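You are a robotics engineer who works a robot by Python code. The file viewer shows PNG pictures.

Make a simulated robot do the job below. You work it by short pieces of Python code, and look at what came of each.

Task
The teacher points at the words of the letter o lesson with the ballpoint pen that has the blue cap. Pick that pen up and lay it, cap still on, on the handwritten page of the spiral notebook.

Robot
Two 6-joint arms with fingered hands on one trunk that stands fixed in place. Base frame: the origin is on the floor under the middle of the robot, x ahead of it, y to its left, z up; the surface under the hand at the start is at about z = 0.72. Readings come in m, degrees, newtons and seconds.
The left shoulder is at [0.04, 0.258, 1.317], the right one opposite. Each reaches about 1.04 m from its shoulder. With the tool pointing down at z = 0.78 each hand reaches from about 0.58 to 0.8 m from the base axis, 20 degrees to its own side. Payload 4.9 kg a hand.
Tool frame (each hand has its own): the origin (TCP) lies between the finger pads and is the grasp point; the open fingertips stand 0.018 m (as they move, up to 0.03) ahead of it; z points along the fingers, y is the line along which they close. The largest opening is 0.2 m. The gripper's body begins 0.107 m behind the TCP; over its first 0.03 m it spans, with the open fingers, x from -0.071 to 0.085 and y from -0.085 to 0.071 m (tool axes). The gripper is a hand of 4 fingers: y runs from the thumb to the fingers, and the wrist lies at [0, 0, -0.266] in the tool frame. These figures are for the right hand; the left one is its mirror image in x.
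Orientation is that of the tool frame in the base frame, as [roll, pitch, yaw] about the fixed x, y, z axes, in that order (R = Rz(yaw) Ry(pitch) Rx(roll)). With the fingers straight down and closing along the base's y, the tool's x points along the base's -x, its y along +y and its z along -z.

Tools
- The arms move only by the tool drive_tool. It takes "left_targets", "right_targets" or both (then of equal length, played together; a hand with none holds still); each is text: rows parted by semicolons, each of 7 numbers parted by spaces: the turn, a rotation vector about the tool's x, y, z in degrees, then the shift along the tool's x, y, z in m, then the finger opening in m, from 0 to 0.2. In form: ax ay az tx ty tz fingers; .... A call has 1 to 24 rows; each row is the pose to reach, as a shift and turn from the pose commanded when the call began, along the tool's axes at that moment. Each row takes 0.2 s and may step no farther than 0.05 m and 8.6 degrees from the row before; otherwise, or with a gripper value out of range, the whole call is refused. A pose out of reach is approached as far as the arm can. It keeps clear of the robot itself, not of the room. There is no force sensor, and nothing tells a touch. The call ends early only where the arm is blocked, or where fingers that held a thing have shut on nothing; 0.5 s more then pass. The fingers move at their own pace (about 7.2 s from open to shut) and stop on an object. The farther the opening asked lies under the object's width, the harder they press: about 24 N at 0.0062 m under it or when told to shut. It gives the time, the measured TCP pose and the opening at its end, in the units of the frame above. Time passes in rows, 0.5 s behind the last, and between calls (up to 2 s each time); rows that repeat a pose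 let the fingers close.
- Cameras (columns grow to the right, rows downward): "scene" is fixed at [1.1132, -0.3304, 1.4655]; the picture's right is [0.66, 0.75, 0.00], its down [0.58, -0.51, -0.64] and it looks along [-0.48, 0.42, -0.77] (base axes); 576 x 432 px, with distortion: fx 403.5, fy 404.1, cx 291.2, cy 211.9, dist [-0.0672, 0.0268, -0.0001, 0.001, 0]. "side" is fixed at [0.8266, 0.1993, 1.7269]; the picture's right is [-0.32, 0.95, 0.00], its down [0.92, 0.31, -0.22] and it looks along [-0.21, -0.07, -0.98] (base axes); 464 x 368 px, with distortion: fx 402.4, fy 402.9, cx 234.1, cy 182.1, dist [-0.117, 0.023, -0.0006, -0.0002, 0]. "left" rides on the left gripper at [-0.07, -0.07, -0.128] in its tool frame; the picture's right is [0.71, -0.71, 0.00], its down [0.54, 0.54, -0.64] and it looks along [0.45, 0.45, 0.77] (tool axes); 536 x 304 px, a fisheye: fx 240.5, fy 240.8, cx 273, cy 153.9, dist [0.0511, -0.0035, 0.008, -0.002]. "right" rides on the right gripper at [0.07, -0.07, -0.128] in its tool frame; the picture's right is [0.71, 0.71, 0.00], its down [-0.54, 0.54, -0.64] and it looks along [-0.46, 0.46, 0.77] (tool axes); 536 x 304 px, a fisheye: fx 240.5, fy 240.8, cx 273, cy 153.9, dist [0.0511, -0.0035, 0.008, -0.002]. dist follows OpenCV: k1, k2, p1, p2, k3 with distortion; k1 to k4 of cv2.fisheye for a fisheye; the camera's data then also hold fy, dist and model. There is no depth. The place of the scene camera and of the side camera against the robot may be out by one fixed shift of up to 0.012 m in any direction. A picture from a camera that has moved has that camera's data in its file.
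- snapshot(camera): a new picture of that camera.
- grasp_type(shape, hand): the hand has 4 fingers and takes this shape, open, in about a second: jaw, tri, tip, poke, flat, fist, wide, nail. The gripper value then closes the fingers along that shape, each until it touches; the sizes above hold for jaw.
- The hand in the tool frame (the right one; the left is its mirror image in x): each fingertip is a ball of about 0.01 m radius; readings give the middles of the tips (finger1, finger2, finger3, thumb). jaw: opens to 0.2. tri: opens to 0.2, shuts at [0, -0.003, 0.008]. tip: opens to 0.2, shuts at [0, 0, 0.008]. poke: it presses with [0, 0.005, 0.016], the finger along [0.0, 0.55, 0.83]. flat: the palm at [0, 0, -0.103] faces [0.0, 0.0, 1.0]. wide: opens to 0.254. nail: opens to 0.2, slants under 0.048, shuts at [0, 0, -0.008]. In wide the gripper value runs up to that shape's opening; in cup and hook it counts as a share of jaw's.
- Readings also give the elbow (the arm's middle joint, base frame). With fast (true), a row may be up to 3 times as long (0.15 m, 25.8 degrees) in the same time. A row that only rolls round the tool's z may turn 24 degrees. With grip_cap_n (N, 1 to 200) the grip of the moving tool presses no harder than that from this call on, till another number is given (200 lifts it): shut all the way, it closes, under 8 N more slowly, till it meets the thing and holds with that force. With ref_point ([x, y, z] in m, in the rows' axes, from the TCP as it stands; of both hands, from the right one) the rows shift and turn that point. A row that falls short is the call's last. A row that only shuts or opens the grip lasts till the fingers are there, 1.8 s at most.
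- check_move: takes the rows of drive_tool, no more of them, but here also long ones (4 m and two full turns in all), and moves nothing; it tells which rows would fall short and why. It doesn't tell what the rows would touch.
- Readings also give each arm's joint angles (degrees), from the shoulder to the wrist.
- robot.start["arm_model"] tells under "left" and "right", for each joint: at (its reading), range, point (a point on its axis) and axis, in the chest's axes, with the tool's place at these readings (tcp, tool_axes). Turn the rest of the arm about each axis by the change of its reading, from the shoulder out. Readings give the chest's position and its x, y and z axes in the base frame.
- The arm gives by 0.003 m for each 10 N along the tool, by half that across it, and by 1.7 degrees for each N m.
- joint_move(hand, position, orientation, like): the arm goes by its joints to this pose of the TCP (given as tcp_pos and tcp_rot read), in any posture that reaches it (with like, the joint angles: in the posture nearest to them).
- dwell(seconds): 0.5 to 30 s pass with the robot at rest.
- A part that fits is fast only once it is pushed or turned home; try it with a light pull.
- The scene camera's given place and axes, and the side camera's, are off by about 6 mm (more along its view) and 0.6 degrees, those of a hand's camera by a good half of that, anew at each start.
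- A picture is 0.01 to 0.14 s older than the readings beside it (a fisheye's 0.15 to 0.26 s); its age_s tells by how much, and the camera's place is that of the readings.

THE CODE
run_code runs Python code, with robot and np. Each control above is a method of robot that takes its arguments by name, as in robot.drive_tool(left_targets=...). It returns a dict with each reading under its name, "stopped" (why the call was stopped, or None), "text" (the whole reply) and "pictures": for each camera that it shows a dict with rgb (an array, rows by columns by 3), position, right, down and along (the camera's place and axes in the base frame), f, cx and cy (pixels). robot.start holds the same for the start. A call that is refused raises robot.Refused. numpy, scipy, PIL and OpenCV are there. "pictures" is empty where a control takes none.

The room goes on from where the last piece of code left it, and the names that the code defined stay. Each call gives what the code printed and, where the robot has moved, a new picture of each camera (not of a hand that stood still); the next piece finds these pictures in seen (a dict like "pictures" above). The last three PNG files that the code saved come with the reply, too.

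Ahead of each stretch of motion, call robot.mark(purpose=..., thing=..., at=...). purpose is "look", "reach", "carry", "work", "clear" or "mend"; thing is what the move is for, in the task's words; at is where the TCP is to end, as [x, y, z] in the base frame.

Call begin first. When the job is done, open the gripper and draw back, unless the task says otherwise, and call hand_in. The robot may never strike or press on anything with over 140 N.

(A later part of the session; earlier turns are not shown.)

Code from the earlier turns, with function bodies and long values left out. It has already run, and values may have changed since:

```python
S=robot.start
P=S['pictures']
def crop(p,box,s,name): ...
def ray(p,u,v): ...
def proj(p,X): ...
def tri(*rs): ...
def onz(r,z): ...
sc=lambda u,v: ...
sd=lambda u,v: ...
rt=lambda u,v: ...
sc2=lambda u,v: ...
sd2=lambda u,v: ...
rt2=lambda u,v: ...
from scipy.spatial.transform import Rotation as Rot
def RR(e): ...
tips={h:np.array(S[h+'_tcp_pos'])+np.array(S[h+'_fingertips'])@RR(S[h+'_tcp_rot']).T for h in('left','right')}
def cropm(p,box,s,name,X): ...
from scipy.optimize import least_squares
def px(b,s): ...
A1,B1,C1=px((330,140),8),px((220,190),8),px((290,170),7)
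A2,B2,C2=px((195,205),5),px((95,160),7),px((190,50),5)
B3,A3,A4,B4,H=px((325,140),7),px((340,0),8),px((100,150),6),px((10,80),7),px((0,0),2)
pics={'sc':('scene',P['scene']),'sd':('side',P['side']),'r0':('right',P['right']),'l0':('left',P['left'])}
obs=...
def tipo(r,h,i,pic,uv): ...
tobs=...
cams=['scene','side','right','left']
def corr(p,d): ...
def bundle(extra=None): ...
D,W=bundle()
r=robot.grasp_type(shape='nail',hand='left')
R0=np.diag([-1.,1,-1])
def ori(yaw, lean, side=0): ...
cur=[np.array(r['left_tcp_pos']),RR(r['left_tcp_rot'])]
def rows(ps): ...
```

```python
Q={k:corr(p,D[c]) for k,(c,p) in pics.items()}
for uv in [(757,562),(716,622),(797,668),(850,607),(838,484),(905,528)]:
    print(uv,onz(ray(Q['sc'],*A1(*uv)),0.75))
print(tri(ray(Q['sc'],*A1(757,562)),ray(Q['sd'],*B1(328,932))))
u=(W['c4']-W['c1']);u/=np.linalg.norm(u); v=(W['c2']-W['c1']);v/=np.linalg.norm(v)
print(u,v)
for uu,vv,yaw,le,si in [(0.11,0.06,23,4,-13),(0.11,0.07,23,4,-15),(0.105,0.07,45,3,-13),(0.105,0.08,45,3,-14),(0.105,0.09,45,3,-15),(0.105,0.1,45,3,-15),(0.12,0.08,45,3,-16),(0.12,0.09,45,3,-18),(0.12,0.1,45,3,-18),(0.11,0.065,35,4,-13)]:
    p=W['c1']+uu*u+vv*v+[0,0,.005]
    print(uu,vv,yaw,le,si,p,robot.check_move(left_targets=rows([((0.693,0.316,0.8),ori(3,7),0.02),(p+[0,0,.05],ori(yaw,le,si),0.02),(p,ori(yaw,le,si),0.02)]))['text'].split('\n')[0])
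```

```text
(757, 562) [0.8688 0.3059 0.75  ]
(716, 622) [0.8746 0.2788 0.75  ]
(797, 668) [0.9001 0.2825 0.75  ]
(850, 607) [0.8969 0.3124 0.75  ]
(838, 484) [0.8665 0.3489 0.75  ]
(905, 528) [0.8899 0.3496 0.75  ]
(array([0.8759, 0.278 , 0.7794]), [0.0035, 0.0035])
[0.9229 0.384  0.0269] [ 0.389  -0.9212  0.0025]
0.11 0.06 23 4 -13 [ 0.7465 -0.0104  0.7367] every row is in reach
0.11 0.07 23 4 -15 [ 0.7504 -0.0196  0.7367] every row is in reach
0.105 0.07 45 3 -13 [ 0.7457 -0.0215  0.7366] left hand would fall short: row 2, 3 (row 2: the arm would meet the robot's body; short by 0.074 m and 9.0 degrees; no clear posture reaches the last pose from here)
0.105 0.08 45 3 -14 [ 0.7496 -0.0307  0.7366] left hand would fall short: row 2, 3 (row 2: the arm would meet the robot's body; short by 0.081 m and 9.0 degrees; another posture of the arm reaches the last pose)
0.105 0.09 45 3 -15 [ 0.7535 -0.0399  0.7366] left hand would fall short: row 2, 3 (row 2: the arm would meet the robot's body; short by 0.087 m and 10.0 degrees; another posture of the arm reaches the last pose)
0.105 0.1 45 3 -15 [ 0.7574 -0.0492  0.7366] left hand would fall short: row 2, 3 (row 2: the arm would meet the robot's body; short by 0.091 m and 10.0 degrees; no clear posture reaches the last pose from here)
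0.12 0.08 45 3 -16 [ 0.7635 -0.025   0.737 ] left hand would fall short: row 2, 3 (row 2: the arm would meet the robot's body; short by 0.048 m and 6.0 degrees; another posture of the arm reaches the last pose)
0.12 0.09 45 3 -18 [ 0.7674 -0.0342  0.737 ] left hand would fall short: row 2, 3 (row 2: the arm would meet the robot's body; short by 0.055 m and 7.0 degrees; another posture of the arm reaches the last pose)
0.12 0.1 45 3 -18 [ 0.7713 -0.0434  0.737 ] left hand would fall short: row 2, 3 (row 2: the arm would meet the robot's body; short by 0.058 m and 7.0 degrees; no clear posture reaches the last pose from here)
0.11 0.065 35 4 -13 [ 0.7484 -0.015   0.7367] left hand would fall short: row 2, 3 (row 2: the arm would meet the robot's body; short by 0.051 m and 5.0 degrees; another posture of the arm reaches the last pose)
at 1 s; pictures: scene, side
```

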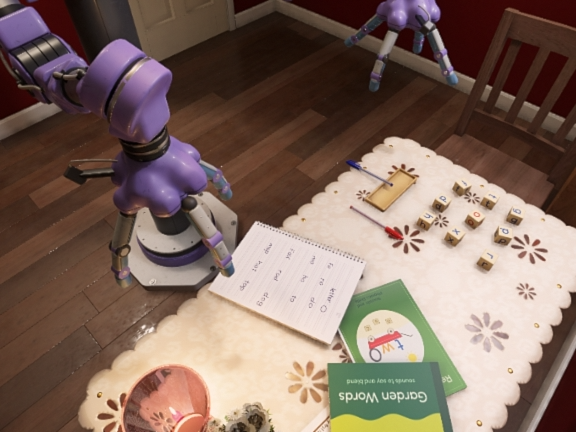

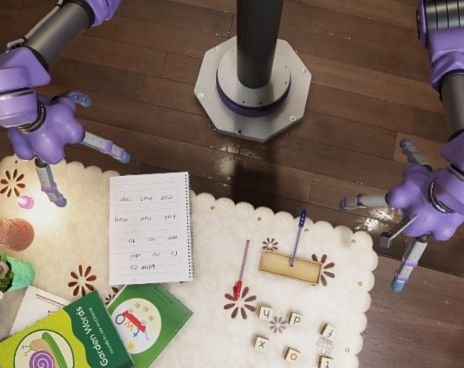

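```python
def path(p1,R1,g0,g1,n,p0=None,Ra=None):
    p0=cur[0] if p0 is None else p0; Ra=cur[1] if Ra is None else Ra
    w=Rot.from_matrix(Ra.T@R1).as_rotvec(); out=[]
    for i in range(1,n+1):
        t=i/n; s=t*t*(3-2*t)
        out.append((p0+(np.array(p1)-p0)*s,Ra@Rot.from_rotvec(w*s).as_matrix(),g0+(g1-g0)*t))
    return out
def go(ps,**k):
    r=robot.drive_tool(left_targets=rows(ps),**k)
    cur[0],cur[1]=np.array(ps[-1][0]),ps[-1][1]
    print('stopped',r['stopped'],'aim',cur[0],Rot.from_matrix(cur[1]).as_euler('xyz',degrees=True))
    print('\n'.join(l for l in r['text'].split('\n') if not l.startswith(('right','chest'))))
    return r
Rg=ori(3.2,7); G=np.array([0.692,0.3156,0.729])
ps=path(G-0.045*Rg[:,2],Rg,0.024,0.024,22)
print(robot.check_move(left_targets=rows(ps))['text'])
r1=go(ps)
```

```text
every row is in reach
left fingertips at the last pose, as now bent (base frame): [[0.825, 0.323, 0.8], [0.681, 0.425, 0.765], [0.546, 0.307, 0.765], [0.694, 0.205, 0.766]]
stopped None aim [0.6865 0.3153 0.7737] [-180.     7.  -176.8]
time_s: 5.7
left_tcp_pos: [0.6854, 0.3149, 0.7731]
left_tcp_rot: [-180.0, 6.7, -176.5]
left_finger_gap: 0.0241
left_shape: nail
left_fingertips: [[-0.143, -0.0005, -0.0109], [0.0008, 0.0213, -0.0085], [0.143, 0.0004, -0.0115], [0.0002, -0.0221, -0.0083]]
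left_joint angles: [30.5, 5.8, 0.0, 67.5, 148.7, 111.4, -124.9]
left_elbow: [0.2535, 0.2952, 1.0138]
left joints allow a turn about the tool's z of: [40.0, -290.0]
at 6 s; pictures: scene, left, side
```

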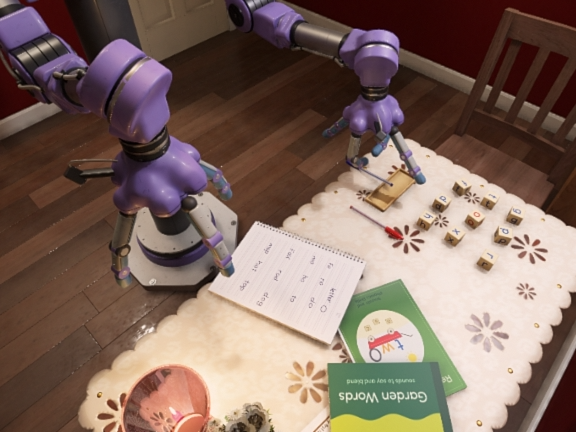

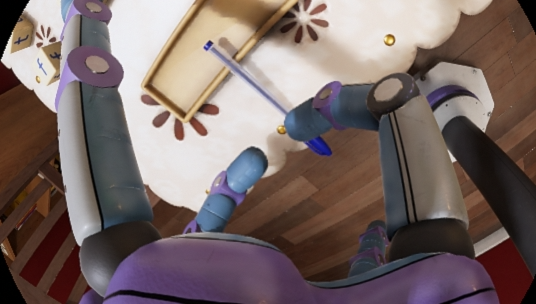

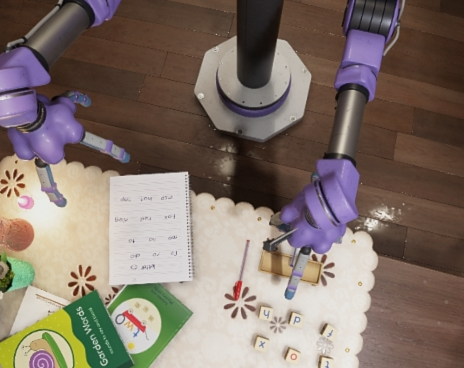

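```python
P1=dict(seen)
def wt(r): return np.array(r['left_tcp_pos'])+np.array(r['left_fingertips'])@RR(r['left_tcp_rot']).T
X=np.vstack([list(W.values()),wt(r1)])
cropm(corr(P1['left'],D['left']),(130,0,410,200),4,'a.png',X)
cropm(corr(P1['left'],D['left']),(215,85,345,195),8,'b.png',X)
cropm(corr(P1['scene'],D['scene']),(315,110,440,220),8,'c.png',X)
```

```text
at 6 s; pictures: a.png, b.png, c.png
```

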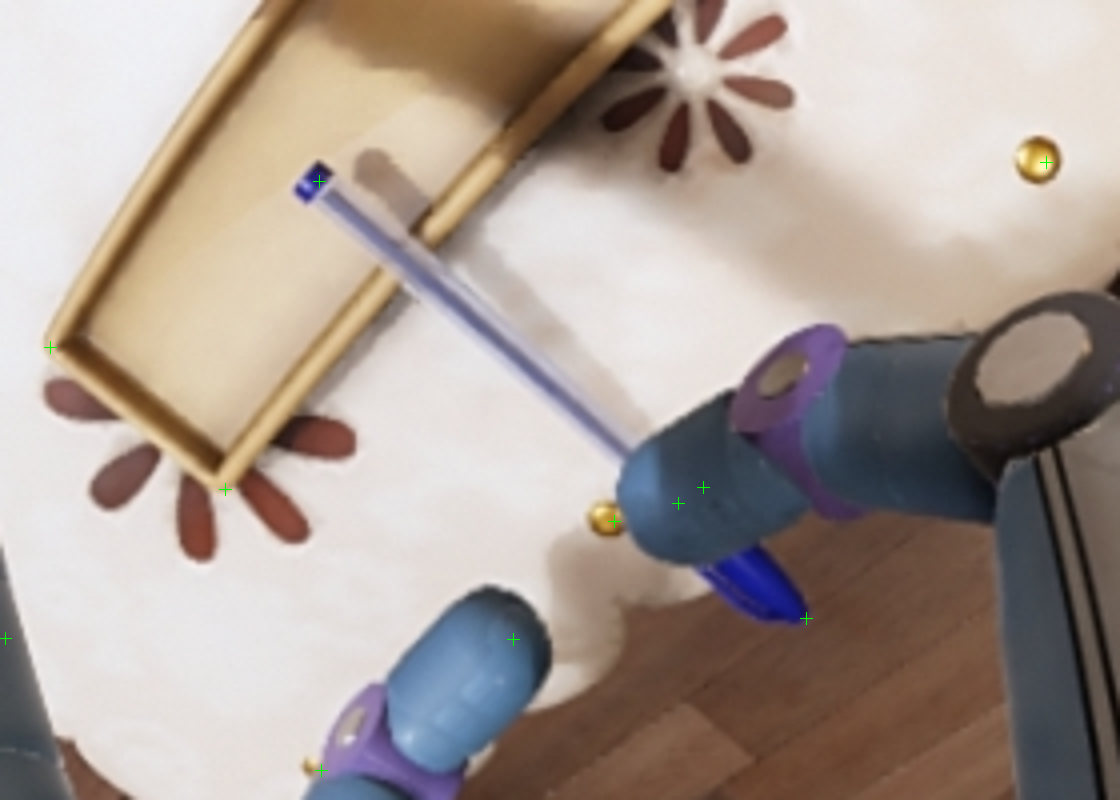

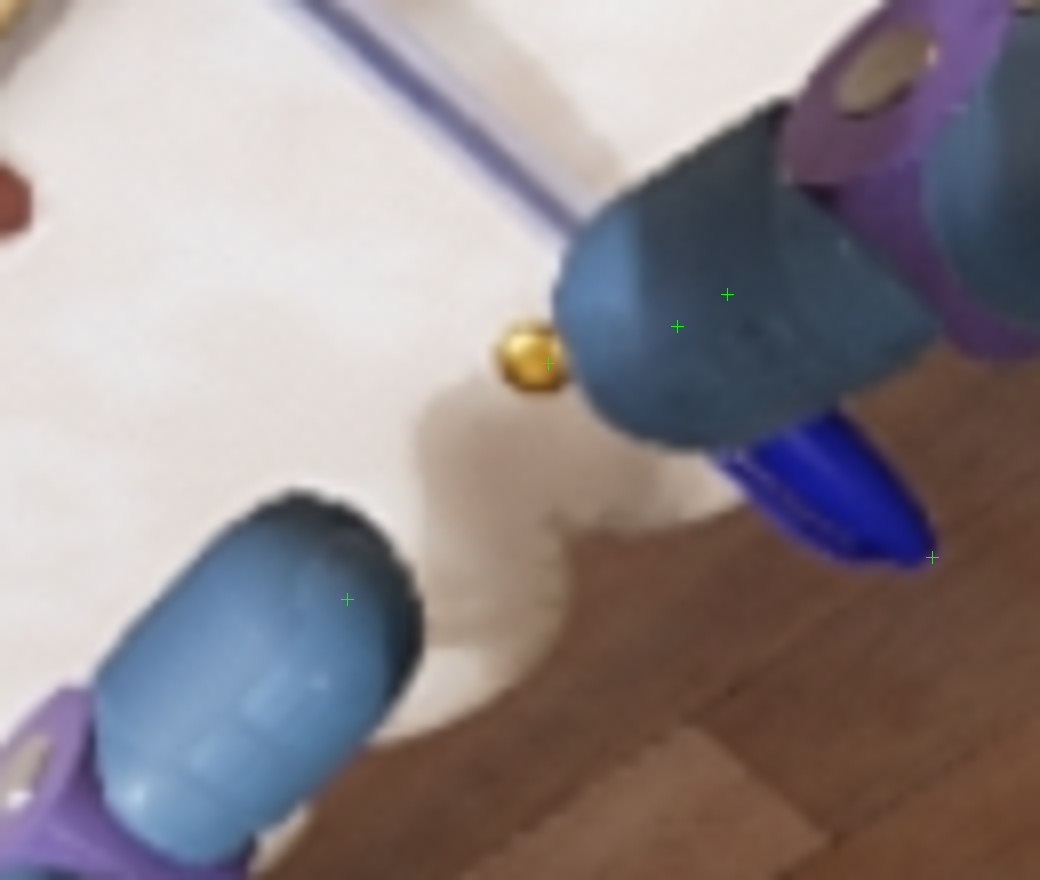

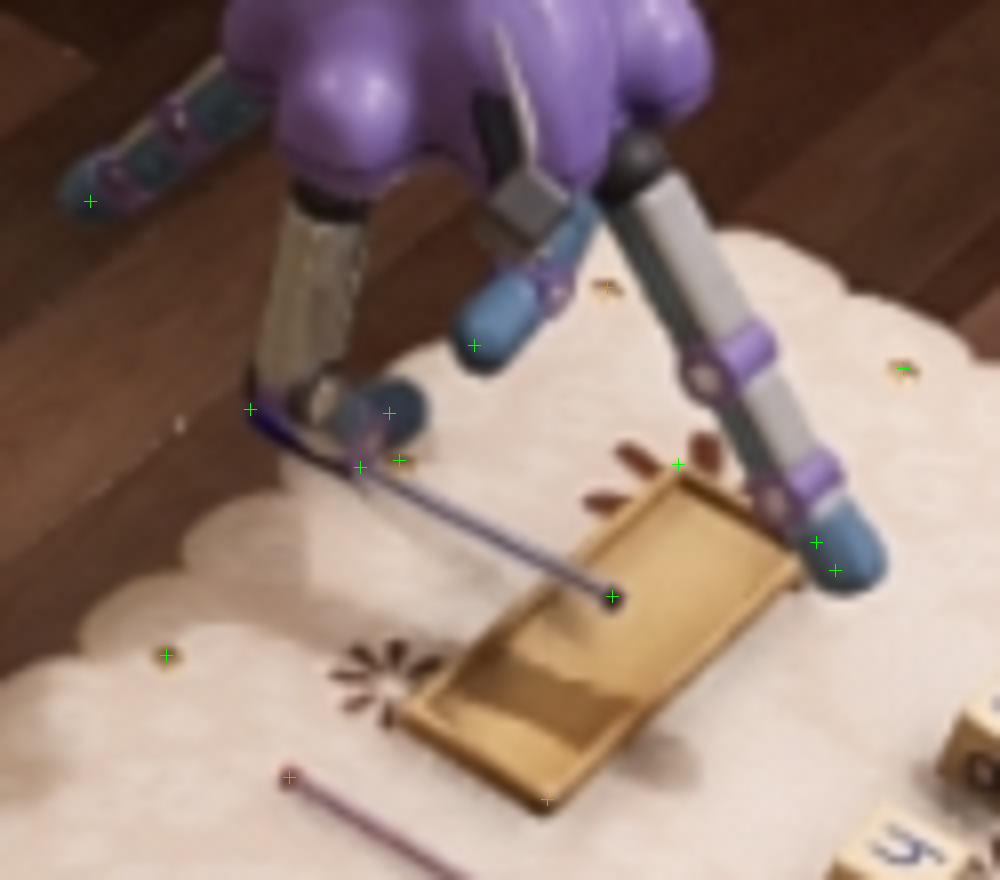

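```python
L1=px((130,0),4); L2=px((215,85),8); A5=px((315,110),8)
pics['l1']=('left',P1['left'])
for n,uv in dict(tail=L1(312,181),captip=L1(803,619),stud=L2(533,357),stud2=L1(1038,160),tr3=L1(48,343),tr4=L1(220,488)).items(): obs[n]['l1']=uv
obs['flow2']=dict(sc=A5(389,688),sd=B1(404,442),l1=L1(694,74))
tobs+= [tipo(r1,'left',0,'sc',A5(846,558)),tipo(r1,'left',1,'sc',A5(486,340)),tipo(r1,'left',2,'sc',A5(88,192)),tipo(r1,'left',3,'sc',A5(395,411)),
 tipo(r1,'left',1,'l1',L2(308,610)),tipo(r1,'left',3,'l1',L2(690,315))]
D,W=bundle()
d=W['tail']-W['captip']; print(np.linalg.norm(d),np.degrees(np.arctan2(d[1],d[0])),np.degrees(np.arcsin(d[2]/np.linalg.norm(d))))
for x in (0.685,0.69,0.695): print(W['captip']+d*(x-W['captip'][0])/d[0])
line=np.array([W['captip']+d*t for t in np.linspace(0,1,11)])
cropm(corr(P1['left'],D['left']),(130,0,410,200),4,'a.png',np.vstack([line,wt(r1)]))
```

```text
scene [-0.1207  0.1326  0.023 ] [ 0.0071 -0.0004  0.0095]
side [ 0.1881 -0.2579 -0.1381] [ 0.002  -0.002   0.0115]
right [-0.0502  0.3691 -0.4191] [0.0014 0.0034 0.0068]
left [-0.0178 -0.1106 -0.2619] [-0.0007  0.0069 -0.0002]
tip off [ 0.0011 -0.0024] rms 0.5208222357566713 2.2969463603681146
captip [0.6174 0.3104 0.7249] [0.0013 0.0011 0.0034]
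capbase [0.6628 0.3145 0.7283] [0.0012 0.0015 0.0034]
tail [0.7612 0.319  0.7423] [0.0008 0.0011 0.0034]
redtail [0.7373 0.2019 0.7256] [0.0013 0.0013 0.0037]
redtip [0.8811 0.2196 0.7276] [0.0011 0.0013 0.0034]
stud [0.6667 0.3305 0.7239] [0.0013 0.0014 0.004 ]
stud2 [0.6768 0.2116 0.7227] [0.0009 0.0008 0.0031]
stud3 [0.6874 0.0923 0.7226] [0.0011 0.0012 0.0033]
stud0 [0.655  0.4505 0.7228] [0.0012 0.0014 0.0038]
stud00 [0.7489 0.4932 0.7243] [0.0014 0.0022 0.0041]
tr2 [0.7968 0.2487 0.7321] [0.0013 0.0014 0.0037]
tr3 [0.784  0.3959 0.7311] [0.0009 0.0016 0.0032]
tr4 [0.7316 0.3917 0.7313] [0.0009 0.0017 0.0034]
flow [0.8823 0.2294 0.7207] [0.0012 0.0014 0.0037]
c1 [0.6216 0.0023 0.7293] [0.0011 0.0011 0.0033]
c2 [ 0.6992 -0.1815  0.7301] [0.001  0.0009 0.0034]
c3 [ 0.9469 -0.0782  0.7406] [0.0012 0.001  0.0032]
c4 [0.8704 0.1059 0.7363] [0.0012 0.0012 0.0036]
O [ 0.8876 -0.0385  0.741 ] [0.0011 0.0011 0.0032]
flow2 [0.7292 0.2565 0.7192] [0.0009 0.0008 0.0034]
0.1451409243450981 3.452578626712096 6.873778234129653
[0.685  0.3144 0.7331]
[0.69   0.3147 0.7337]
[0.695  0.315  0.7343]
at 6 s; pictures: a.png
```

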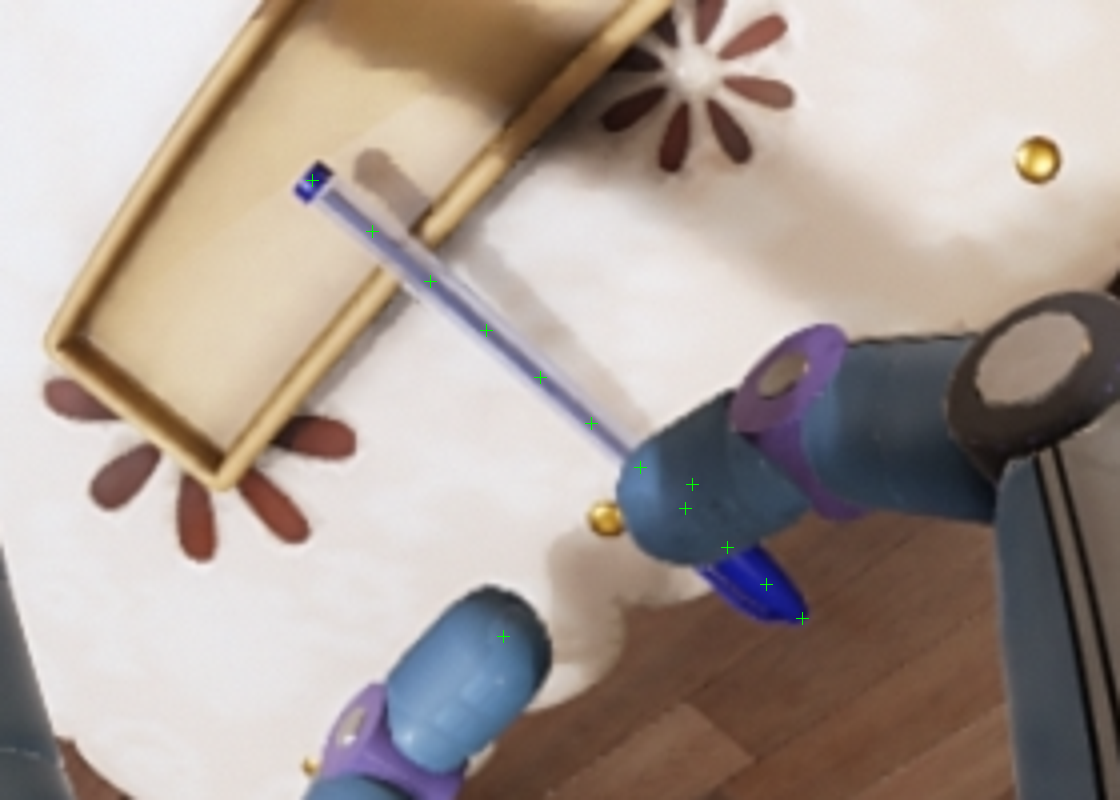

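```python
G=np.array([0.689,0.3152,0.728])
robot.mark(purpose='reach',thing='ballpoint pen with the blue cap',at=G.tolist())
r2=go(path(G,Rg,0.024,0.020,7))
p=robot.snapshot(camera='left')['pictures']['left']
cropm(corr(p,D['left']),(130,20,410,220),4,'a.png',np.vstack([line,wt(r2)]))
```

```text
stopped None aim [0.689  0.3152 0.728 ] [-180.     7.  -176.8]
time_s: 7.3
left_tcp_pos: [0.6892, 0.3145, 0.7278]
left_tcp_rot: [180.0, 6.7, -176.4]
left_finger_gap: 0.0204
left_shape: nail
left_fingertips: [[-0.146, 0.0001, -0.0132], [0.0001, 0.0194, -0.0086], [0.143, 0.0004, -0.0115], [-0.0003, -0.0199, -0.0081]]
left_joint angles: [31.2, 5.3, 0.0, 59.9, 152.8, 101.9, -120.8]
left_elbow: [0.262, 0.2937, 1.0175]
left joints allow a turn about the tool's z of: [50.0, -290.0]
at 7 s; pictures: scene, left, side, a.png
```

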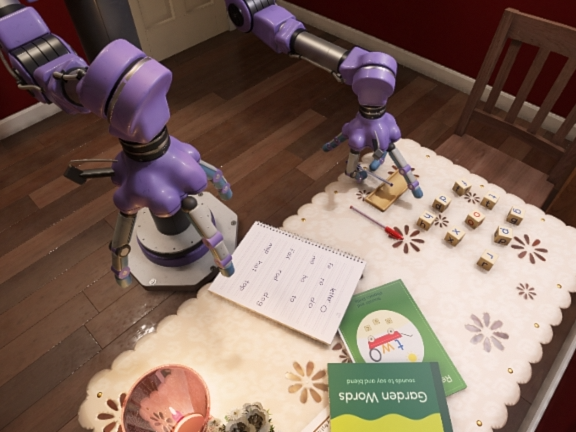

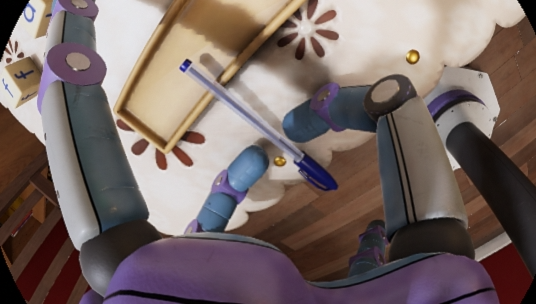

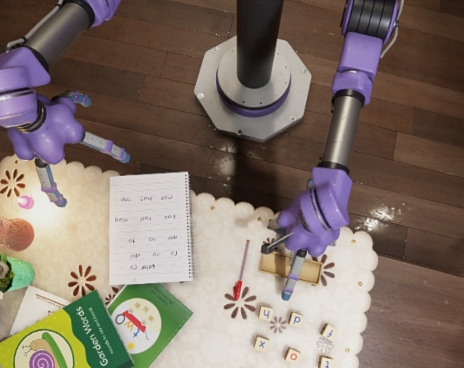

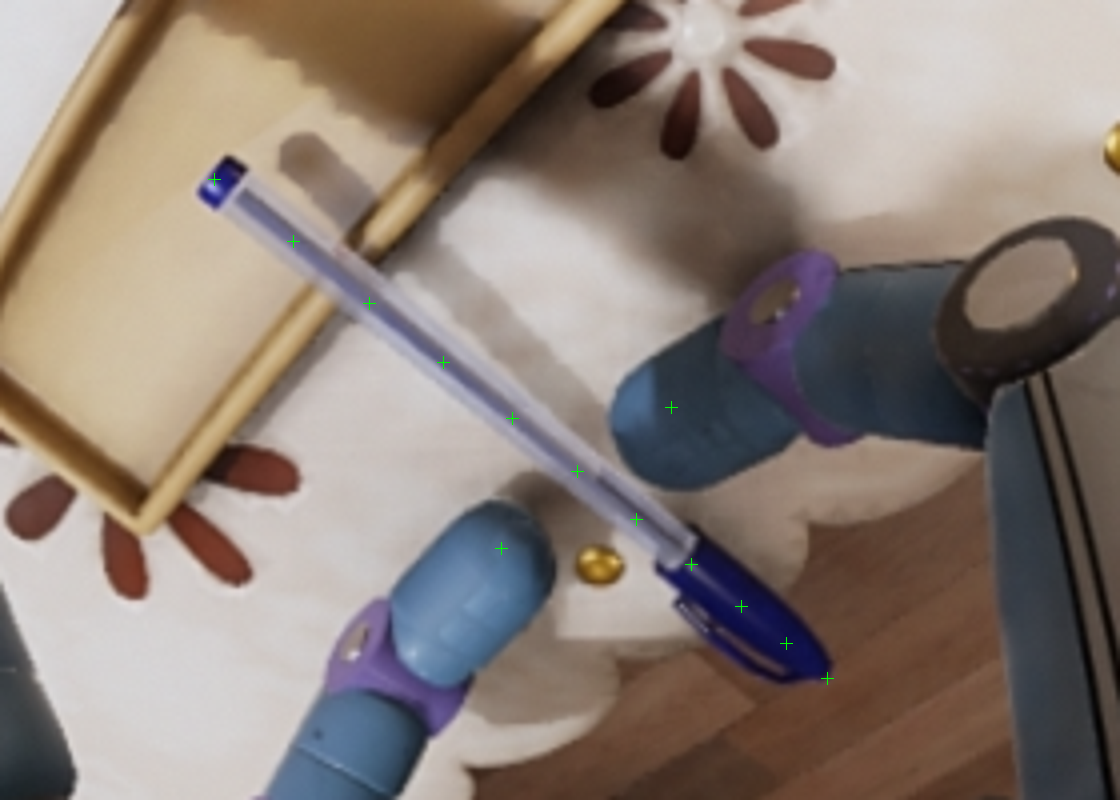

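```python
r3=go([(G,Rg,0.0)]*2,grip_cap_n=5)
p=robot.snapshot(camera='left')['pictures']['left']
cropm(corr(p,D['left']),(130,20,410,220),4,'a.png',np.vstack([line,wt(r3)]))
```

```text
stopped None aim [0.689  0.3152 0.728 ] [-180.     7.  -176.8]
time_s: 9.1
left_tcp_pos: [0.6901, 0.3153, 0.7289]
left_tcp_rot: [-179.9, 6.8, -176.4]
left_finger_gap: 0.0
left_shape: nail
left_fingertips: [[-0.1281, -0.0002, -0.001], [0.0, 0.0099, -0.0068], [0.1305, -0.0003, -0.0013], [-0.0004, -0.0101, -0.0078]]
left_joint angles: [31.2, 5.3, 0.0, 60.1, 152.8, 102.0, -120.8]
left_elbow: [0.26, 0.2923, 1.0172]
left joints allow a turn about the tool's z of: [50.0, -290.0]
at 9 s; pictures: scene, left, side, a.png
```

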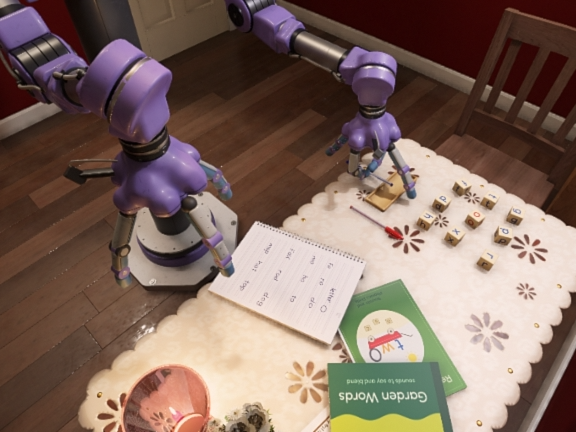

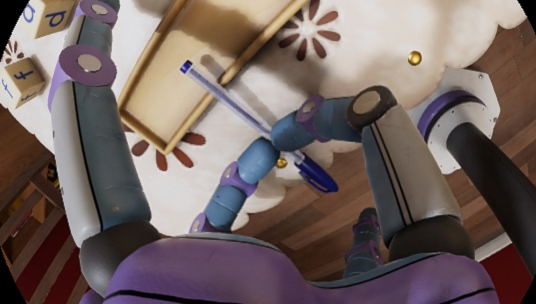

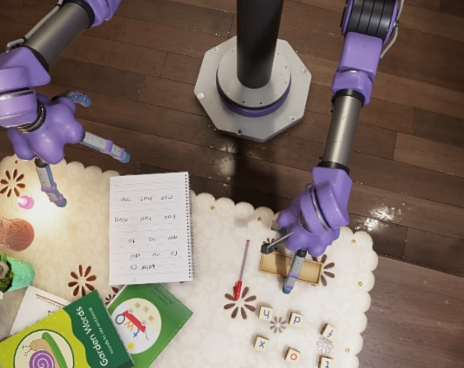

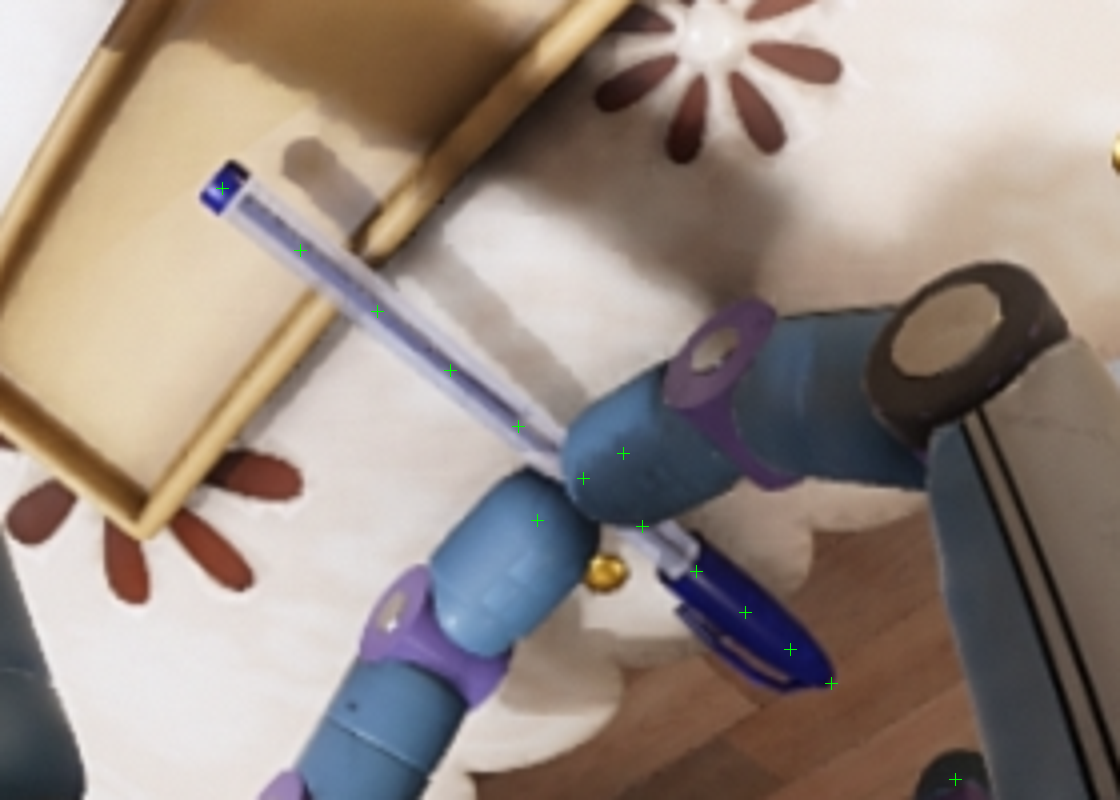

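```python
P3=dict(seen)
def avg(c,n=8):
    ps=[robot.snapshot(camera=c)['pictures'][c] for _ in range(n)]
    q=dict(ps[-1]); q['rgb']=np.mean([p['rgb'].astype(float) for p in ps],0).astype(np.uint8); return q
P3={c:avg(c,4) for c in('left','scene','side')}
crop(P3['left'],(225,95,345,195),9,'a.png')
crop(P3['scene'],(335,145,405,205),14,'b.png')
cropm(corr(P3['side'],D['side']),(255,225,335,310),11,'c.png',np.vstack([wt(r3),P3['left']['position'],corr(P3['left'],D['left'])['position']]))
print(robot.snapshot(camera='left')['text'])
```

```text
taken
at 9 s; pictures: a.png, b.png, c.png
```

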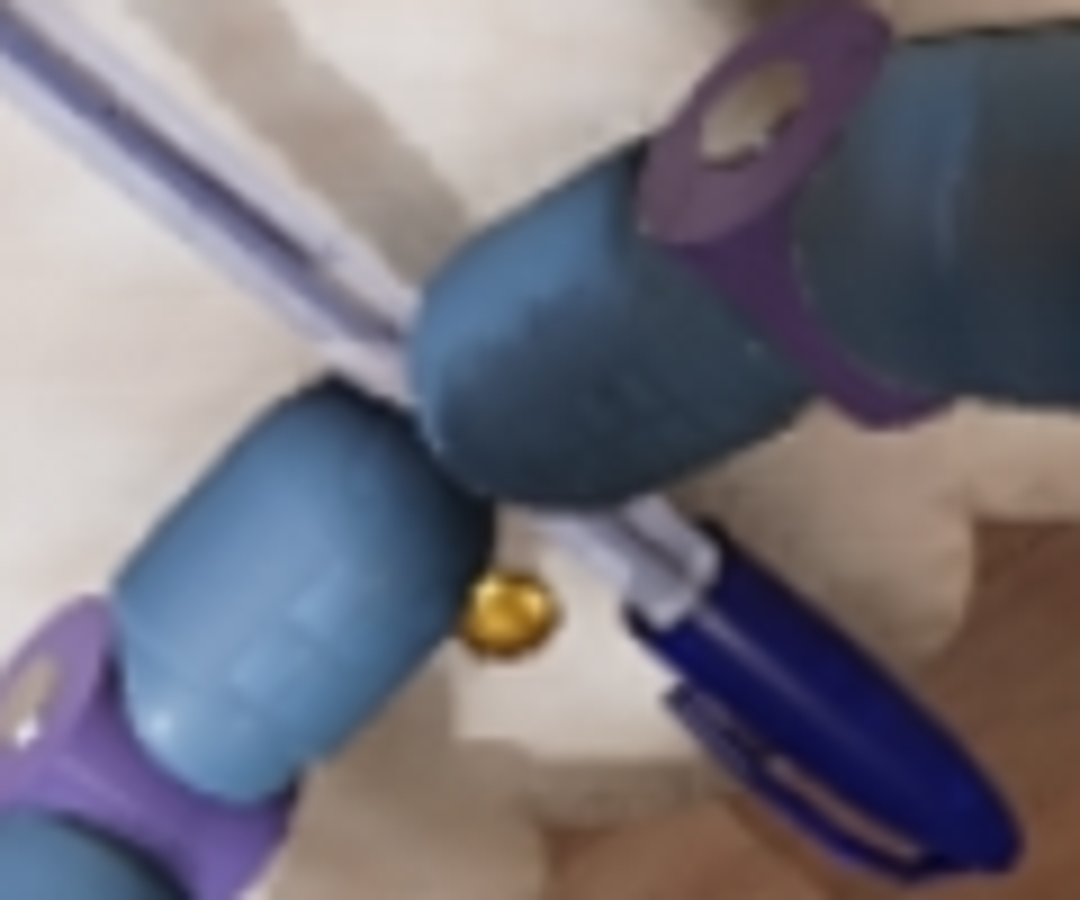

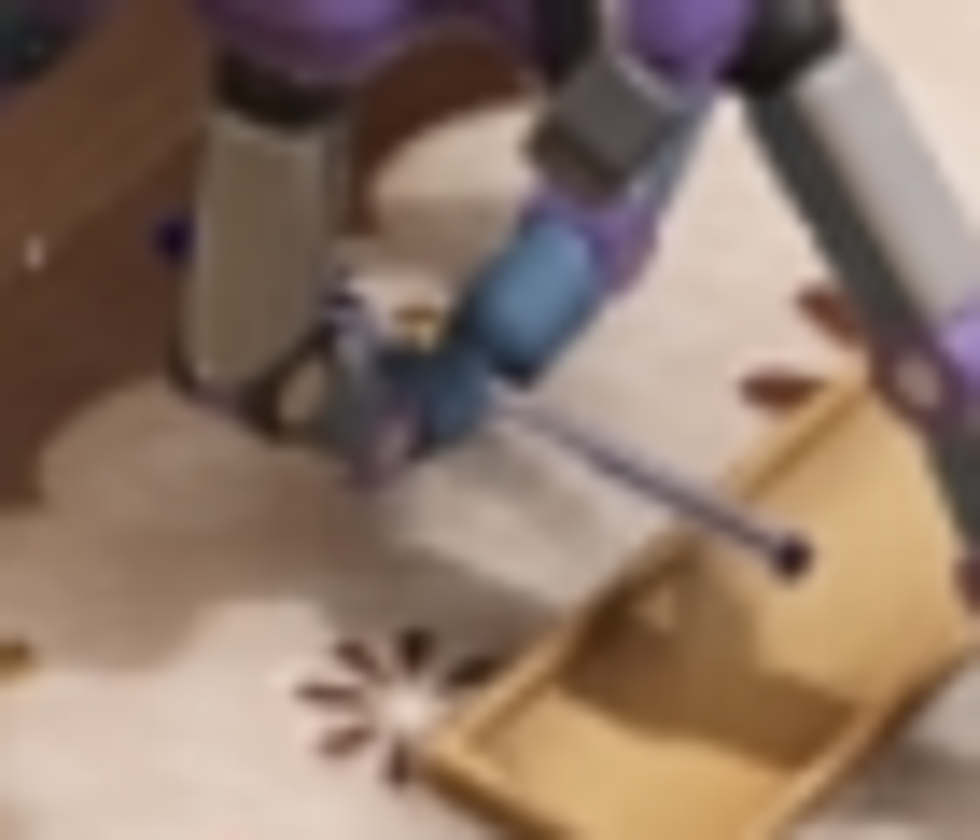

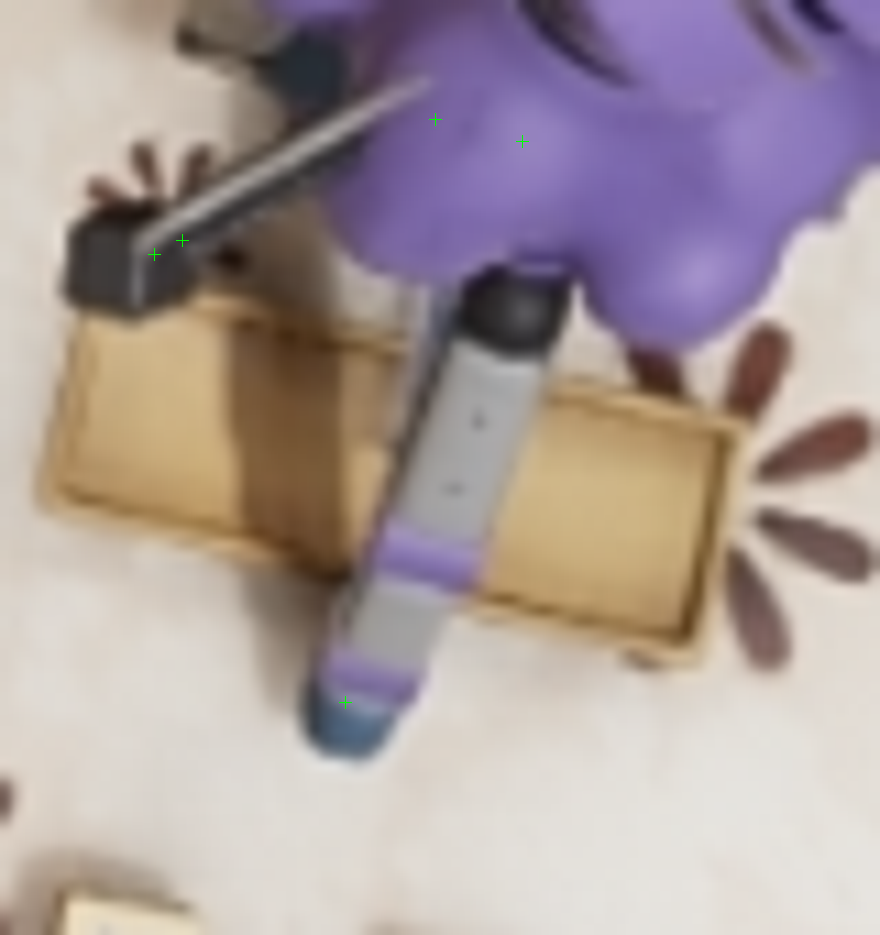

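```python
robot.mark(purpose='carry',thing='ballpoint pen with the blue cap',at=[0.75,-0.015,0.738])
r4=go([(G+[0,0,h],Rg,0.0) for h in (0.004,0.011,0.019,0.027,0.035)])
p4=robot.snapshot(camera='left')['pictures']['left']
cropm(corr(p4,D['left']),(130,20,410,220),4,'a.png',np.vstack([line+[0,0,.035],wt(r4)]))
```

```text
stopped None aim [0.689  0.3152 0.763 ] [-180.     7.  -176.8]
time_s: 10.6
left_tcp_pos: [0.6891, 0.3145, 0.7626]
left_tcp_rot: [-180.0, 6.8, -177.0]
left_finger_gap: 0.0
left_shape: nail
left_fingertips: [[-0.122, 0.0002, 0.0032], [0.0, 0.0099, -0.0068], [0.1277, 0.0001, 0.0014], [0.0, -0.0086, -0.0073]]
left_joint angles: [30.7, 5.5, 0.0, 65.7, 149.6, 109.0, -124.2]
left_elbow: [0.2589, 0.2925, 1.0151]
left joints allow a turn about the tool's z of: [40.0, -290.0]
at 11 s; pictures: scene, left, side, a.png
```

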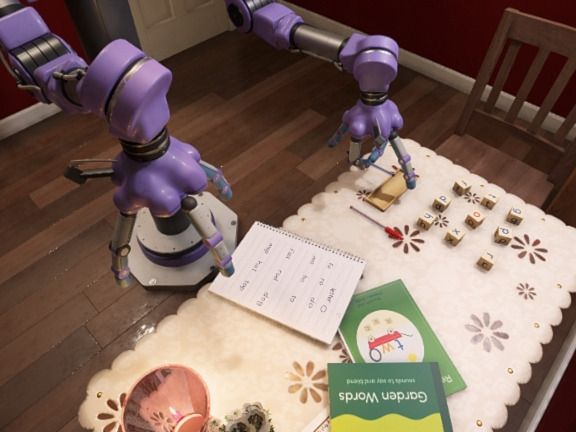

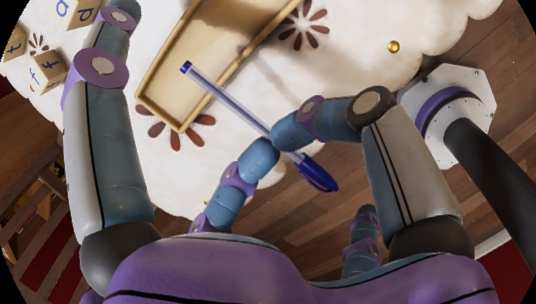

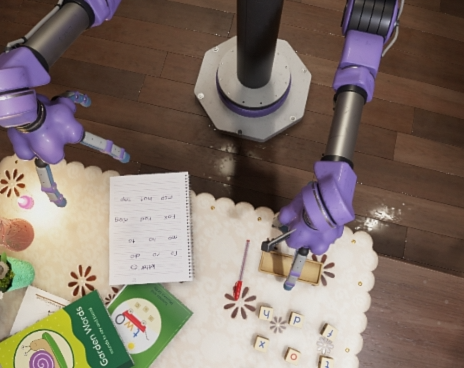

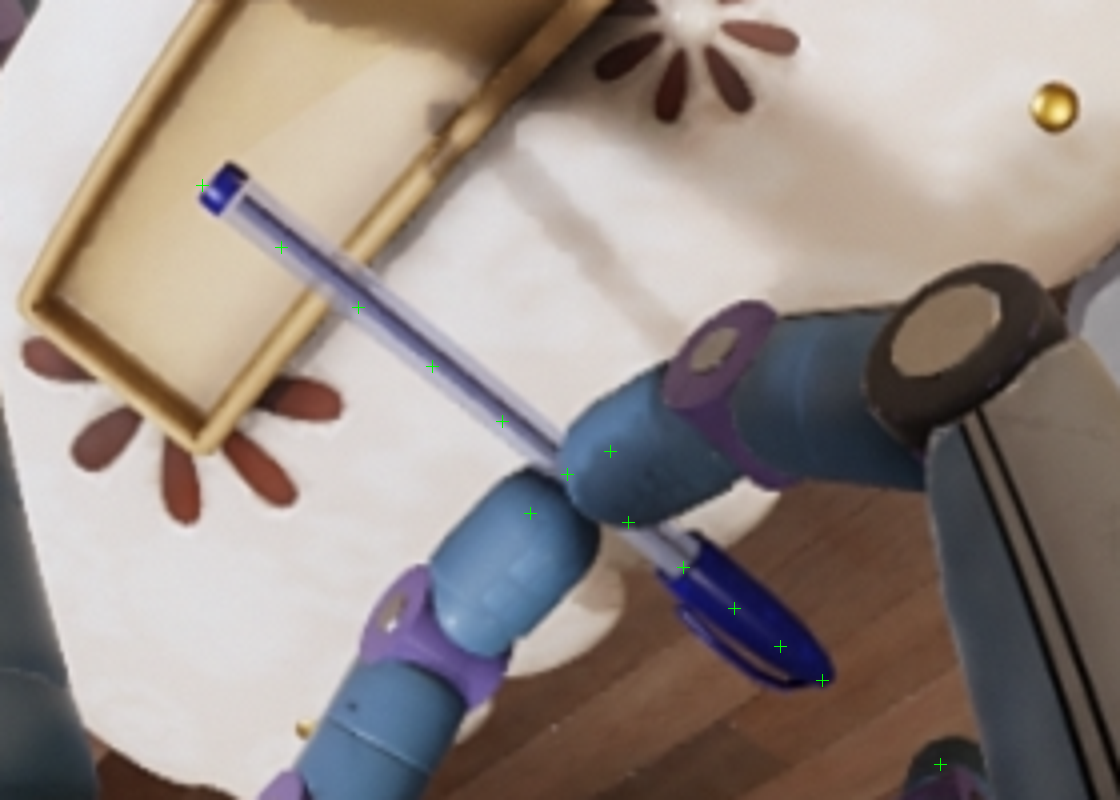

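```python
u=(W['c4']-W['c1']+W['c3']-W['c2']);u/=np.linalg.norm(u); v=(W['c2']-W['c1']+W['c3']-W['c4']);v/=np.linalg.norm(v); print(u,v)
for uu,vv,yaw,le,si in [(0.095,0.06,23,8,-6),(0.095,0.06,23,8,-8),(0.095,0.06,23,8,-11),(0.095,0.07,23,8,-11),(0.095,0.08,23,8,-11),(0.095,0.06,15,8,-8),(0.095,0.07,15,8,-10),(0.095,0.08,15,8,-10),(0.095,0.09,15,8,-12),(0.09,0.06,5,8,-8),(0.09,0.075,5,8,-10),(0.09,0.09,5,8,-12)]:
    p=W['c1']+uu*u+vv*v+[0,0,.005]
    print(uu,vv,yaw,le,si,p,robot.check_move(left_targets=rows([(p+[0,0,.04],ori(yaw,le,si),0.0),(p,ori(yaw,le,si),0.0)]))['text'].split('\n')[0])
```

```text
[0.9225 0.3846 0.0325] [ 0.3863 -0.9223  0.0124]
0.095 0.06 23 8 -6 [ 0.7324 -0.0165  0.7382] left hand would fall short: row 1, 2 (row 1: the arm would meet the robot's body; short by 0.097 m and 6.0 degrees; no clear posture reaches the last pose from here)
0.095 0.06 23 8 -8 [ 0.7324 -0.0165  0.7382] left hand would fall short: row 1, 2 (row 1: the arm would meet the robot's body; short by 0.093 m and 6.0 degrees; no clear posture reaches the last pose from here; it does with the tool turned by [-27.0, -12.0, -4.0] degrees about the base axes)
0.095 0.06 23 8 -11 [ 0.7324 -0.0165  0.7382] left hand would fall short: row 1, 2 (row 1: the arm would meet the robot's body; short by 0.087 m and 5.0 degrees; no clear posture reaches the last pose from here; it does with the tool turned by [-27.0, -12.0, -4.0] degrees about the base axes)
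0.095 0.07 23 8 -11 [ 0.7362 -0.0257  0.7383] left hand would fall short: row 1, 2 (row 1: the arm would meet the robot's body; short by 0.092 m and 6.0 degrees; no clear posture reaches the last pose from here)
0.095 0.08 23 8 -11 [ 0.7401 -0.0349  0.7384] left hand would fall short: row 1, 2 (row 1: the arm would meet the robot's body; short by 0.1 m and 6.0 degrees; no clear posture reaches the last pose from here)
0.095 0.06 15 8 -8 [ 0.7324 -0.0165  0.7382] left hand would fall short: row 1, 2 (row 1: the arm would meet the robot's body; short by 0.084 m and 3.0 degrees; no clear posture reaches the last pose from here)
0.095 0.07 15 8 -10 [ 0.7362 -0.0257  0.7383] left hand would fall short: row 1, 2 (row 1: the arm would meet the robot's body; short by 0.083 m and 3.0 degrees; no clear posture reaches the last pose from here)
0.095 0.08 15 8 -10 [ 0.7401 -0.0349  0.7384] left hand would fall short: row 1, 2 (row 1: the arm would meet the robot's body; short by 0.09 m and 4.0 degrees; no clear posture reaches the last pose from here)
0.095 0.09 15 8 -12 [ 0.744  -0.0441  0.7385] left hand would fall short: row 1, 2 (row 1: the arm would meet the robot's body; short by 0.088 m and 4.0 degrees; another posture of the arm reaches the last pose)
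0.09 0.06 5 8 -8 [ 0.7278 -0.0184  0.738 ] left hand would fall short: row 1, 2 (row 1: the arm would meet the robot's body; short by 0.078 m and 2.0 degrees; no clear posture reaches the last pose from here)
0.09 0.075 5 8 -10 [ 0.7336 -0.0322  0.7382] left hand would fall short: row 1, 2 (row 1: the arm would meet the robot's body; short by 0.079 m and 2.0 degrees; no clear posture reaches the last pose from here)
0.09 0.09 5 8 -12 [ 0.7393 -0.0461  0.7384] left hand would fall short: row 1, 2 (row 1: the arm would meet the robot's body; short by 0.075 m and 2.0 degrees; another posture of the arm reaches the last pose)
at 11 s; pictures: scene, side
```

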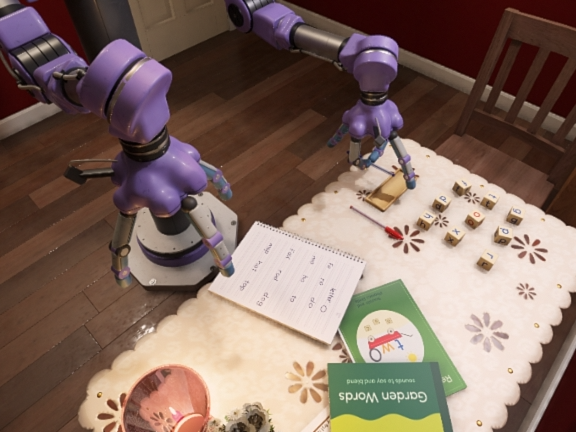

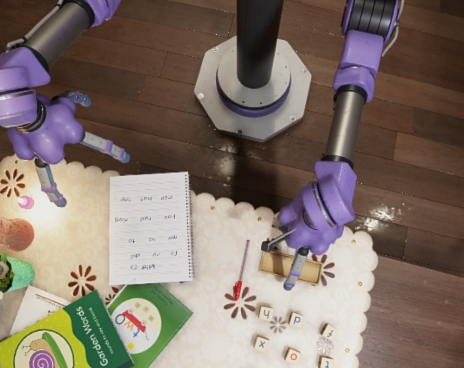

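```python
Q={k:corr(p,D[c]) for k,(c,p) in pics.items()}
print('bulb',tri(ray(Q['sc'],178,418),ray(Q['sd'],25.5,202)))
for z in (0.85,0.9,0.95,1.0): print(z,[onz(ray(Q['sc'],*uv),z)[:2] for uv in [(122,410),(135,383),(165,364),(200,380)]])
curR=[np.array(r4['right_tcp_pos']),RR(r4['right_tcp_rot'])]
def rowsR(ps):
    return '; '.join(' '.join('%.5f'%v for v in [*Rot.from_matrix(curR[1].T@R).as_rotvec(degrees=True),*(curR[1].T@(np.array(p)-curR[0])),g]) for p,R,g in ps)
pR=np.array([0.64,-0.34,0.94])
for uu,vv,yaw,le,si in [(0.095,0.06,23,8,-6),(0.095,0.06,23,8,-8),(0.095,0.07,23,8,-11),(0.095,0.06,15,8,-6),(0.095,0.07,15,8,-8),(0.095,0.08,15,8,-10),(0.095,0.09,15,8,-12),(0.09,0.06,5,8,-4),(0.09,0.075,5,8,-8),(0.09,0.09,5,8,-12)]:
    p=W['c1']+uu*u+vv*v+[0,0,.005]
    print(uu,vv,yaw,le,si,p,robot.check_move(left_targets=rows([(p+[0,0,.04],ori(yaw,le,si),0.0),(p,ori(yaw,le,si),0.0)]),right_targets=rowsR([(pR,curR[1],0.2)]*2))['text'].split('\n')[0])
crop(seen['scene'],(60,280,300,432),4,'a.png')
crop(P['right'],(0,0,200,240),4,'b.png')
```

```text
bulb (array([ 0.8465, -0.3676,  0.7086]), [0.0173, 0.0173])
0.85 [array([ 0.8484, -0.4065]), array([ 0.8267, -0.3741]), array([ 0.8312, -0.3256]), array([ 0.8857, -0.2985])]
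0.9 [array([ 0.8702, -0.3995]), array([ 0.8503, -0.3698]), array([ 0.8543, -0.3252]), array([ 0.9044, -0.3003])]
0.95 [array([ 0.8919, -0.3924]), array([ 0.8738, -0.3654]), array([ 0.8775, -0.3248]), array([ 0.9231, -0.3021])]
1.0 [array([ 0.9137, -0.3854]), array([ 0.8973, -0.361 ]), array([ 0.9007, -0.3244]), array([ 0.9418, -0.304 ])]
0.095 0.06 23 8 -6 [ 0.7324 -0.0165  0.7382] left hand would fall short: row 1, 2 (row 1: the arm would meet the robot's body; short by 0.097 m and 6.0 degrees; no clear posture reaches the last pose from here)
0.095 0.06 23 8 -8 [ 0.7324 -0.0165  0.7382] left hand would fall short: row 1, 2 (row 1: the arm would meet the robot's body; short by 0.093 m and 6.0 degrees; no clear posture reaches the last pose from here; it does with the tool turned by [-27.0, -12.0, -4.0] degrees about the base axes)
0.095 0.07 23 8 -11 [ 0.7362 -0.0257  0.7383] left hand would fall short: row 1, 2 (row 1: the arm would meet the robot's body; short by 0.092 m and 6.0 degrees; no clear posture reaches the last pose from here)
0.095 0.06 15 8 -6 [ 0.7324 -0.0165  0.7382] left hand would fall short: row 1, 2 (row 1: the arm would meet the robot's body; short by 0.088 m and 4.0 degrees; no clear posture reaches the last pose from here)
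0.095 0.07 15 8 -8 [ 0.7362 -0.0257  0.7383] left hand would fall short: row 1, 2 (row 1: the arm would meet the robot's body; short by 0.089 m and 4.0 degrees; no clear posture reaches the last pose from here)
0.095 0.08 15 8 -10 [ 0.7401 -0.0349  0.7384] left hand would fall short: row 1, 2 (row 1: the arm would meet the robot's body; short by 0.09 m and 4.0 degrees; no clear posture reaches the last pose from here)
0.095 0.09 15 8 -12 [ 0.744  -0.0441  0.7385] left hand would fall short: row 1, 2 (row 1: the arm would meet the robot's body; short by 0.088 m and 4.0 degrees; another posture of the arm reaches the last pose)
0.09 0.06 5 8 -4 [ 0.7278 -0.0184  0.738 ] left hand would fall short: row 1, 2 (row 1: the arm would meet the robot's body; short by 0.094 m and 2.0 degrees; no clear posture reaches the last pose from here)
0.09 0.075 5 8 -8 [ 0.7336 -0.0322  0.7382] left hand would fall short: row 1, 2 (row 1: the arm would meet the robot's body; short by 0.089 m and 2.0 degrees; no clear posture reaches the last pose from here)
0.09 0.09 5 8 -12 [ 0.7393 -0.0461  0.7384] left hand would fall short: row 1, 2 (row 1: the arm would meet the robot's body; short by 0.075 m and 2.0 degrees; another posture of the arm reaches the last pose)
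at 11 s; pictures: scene, side, a.png, b.png
```

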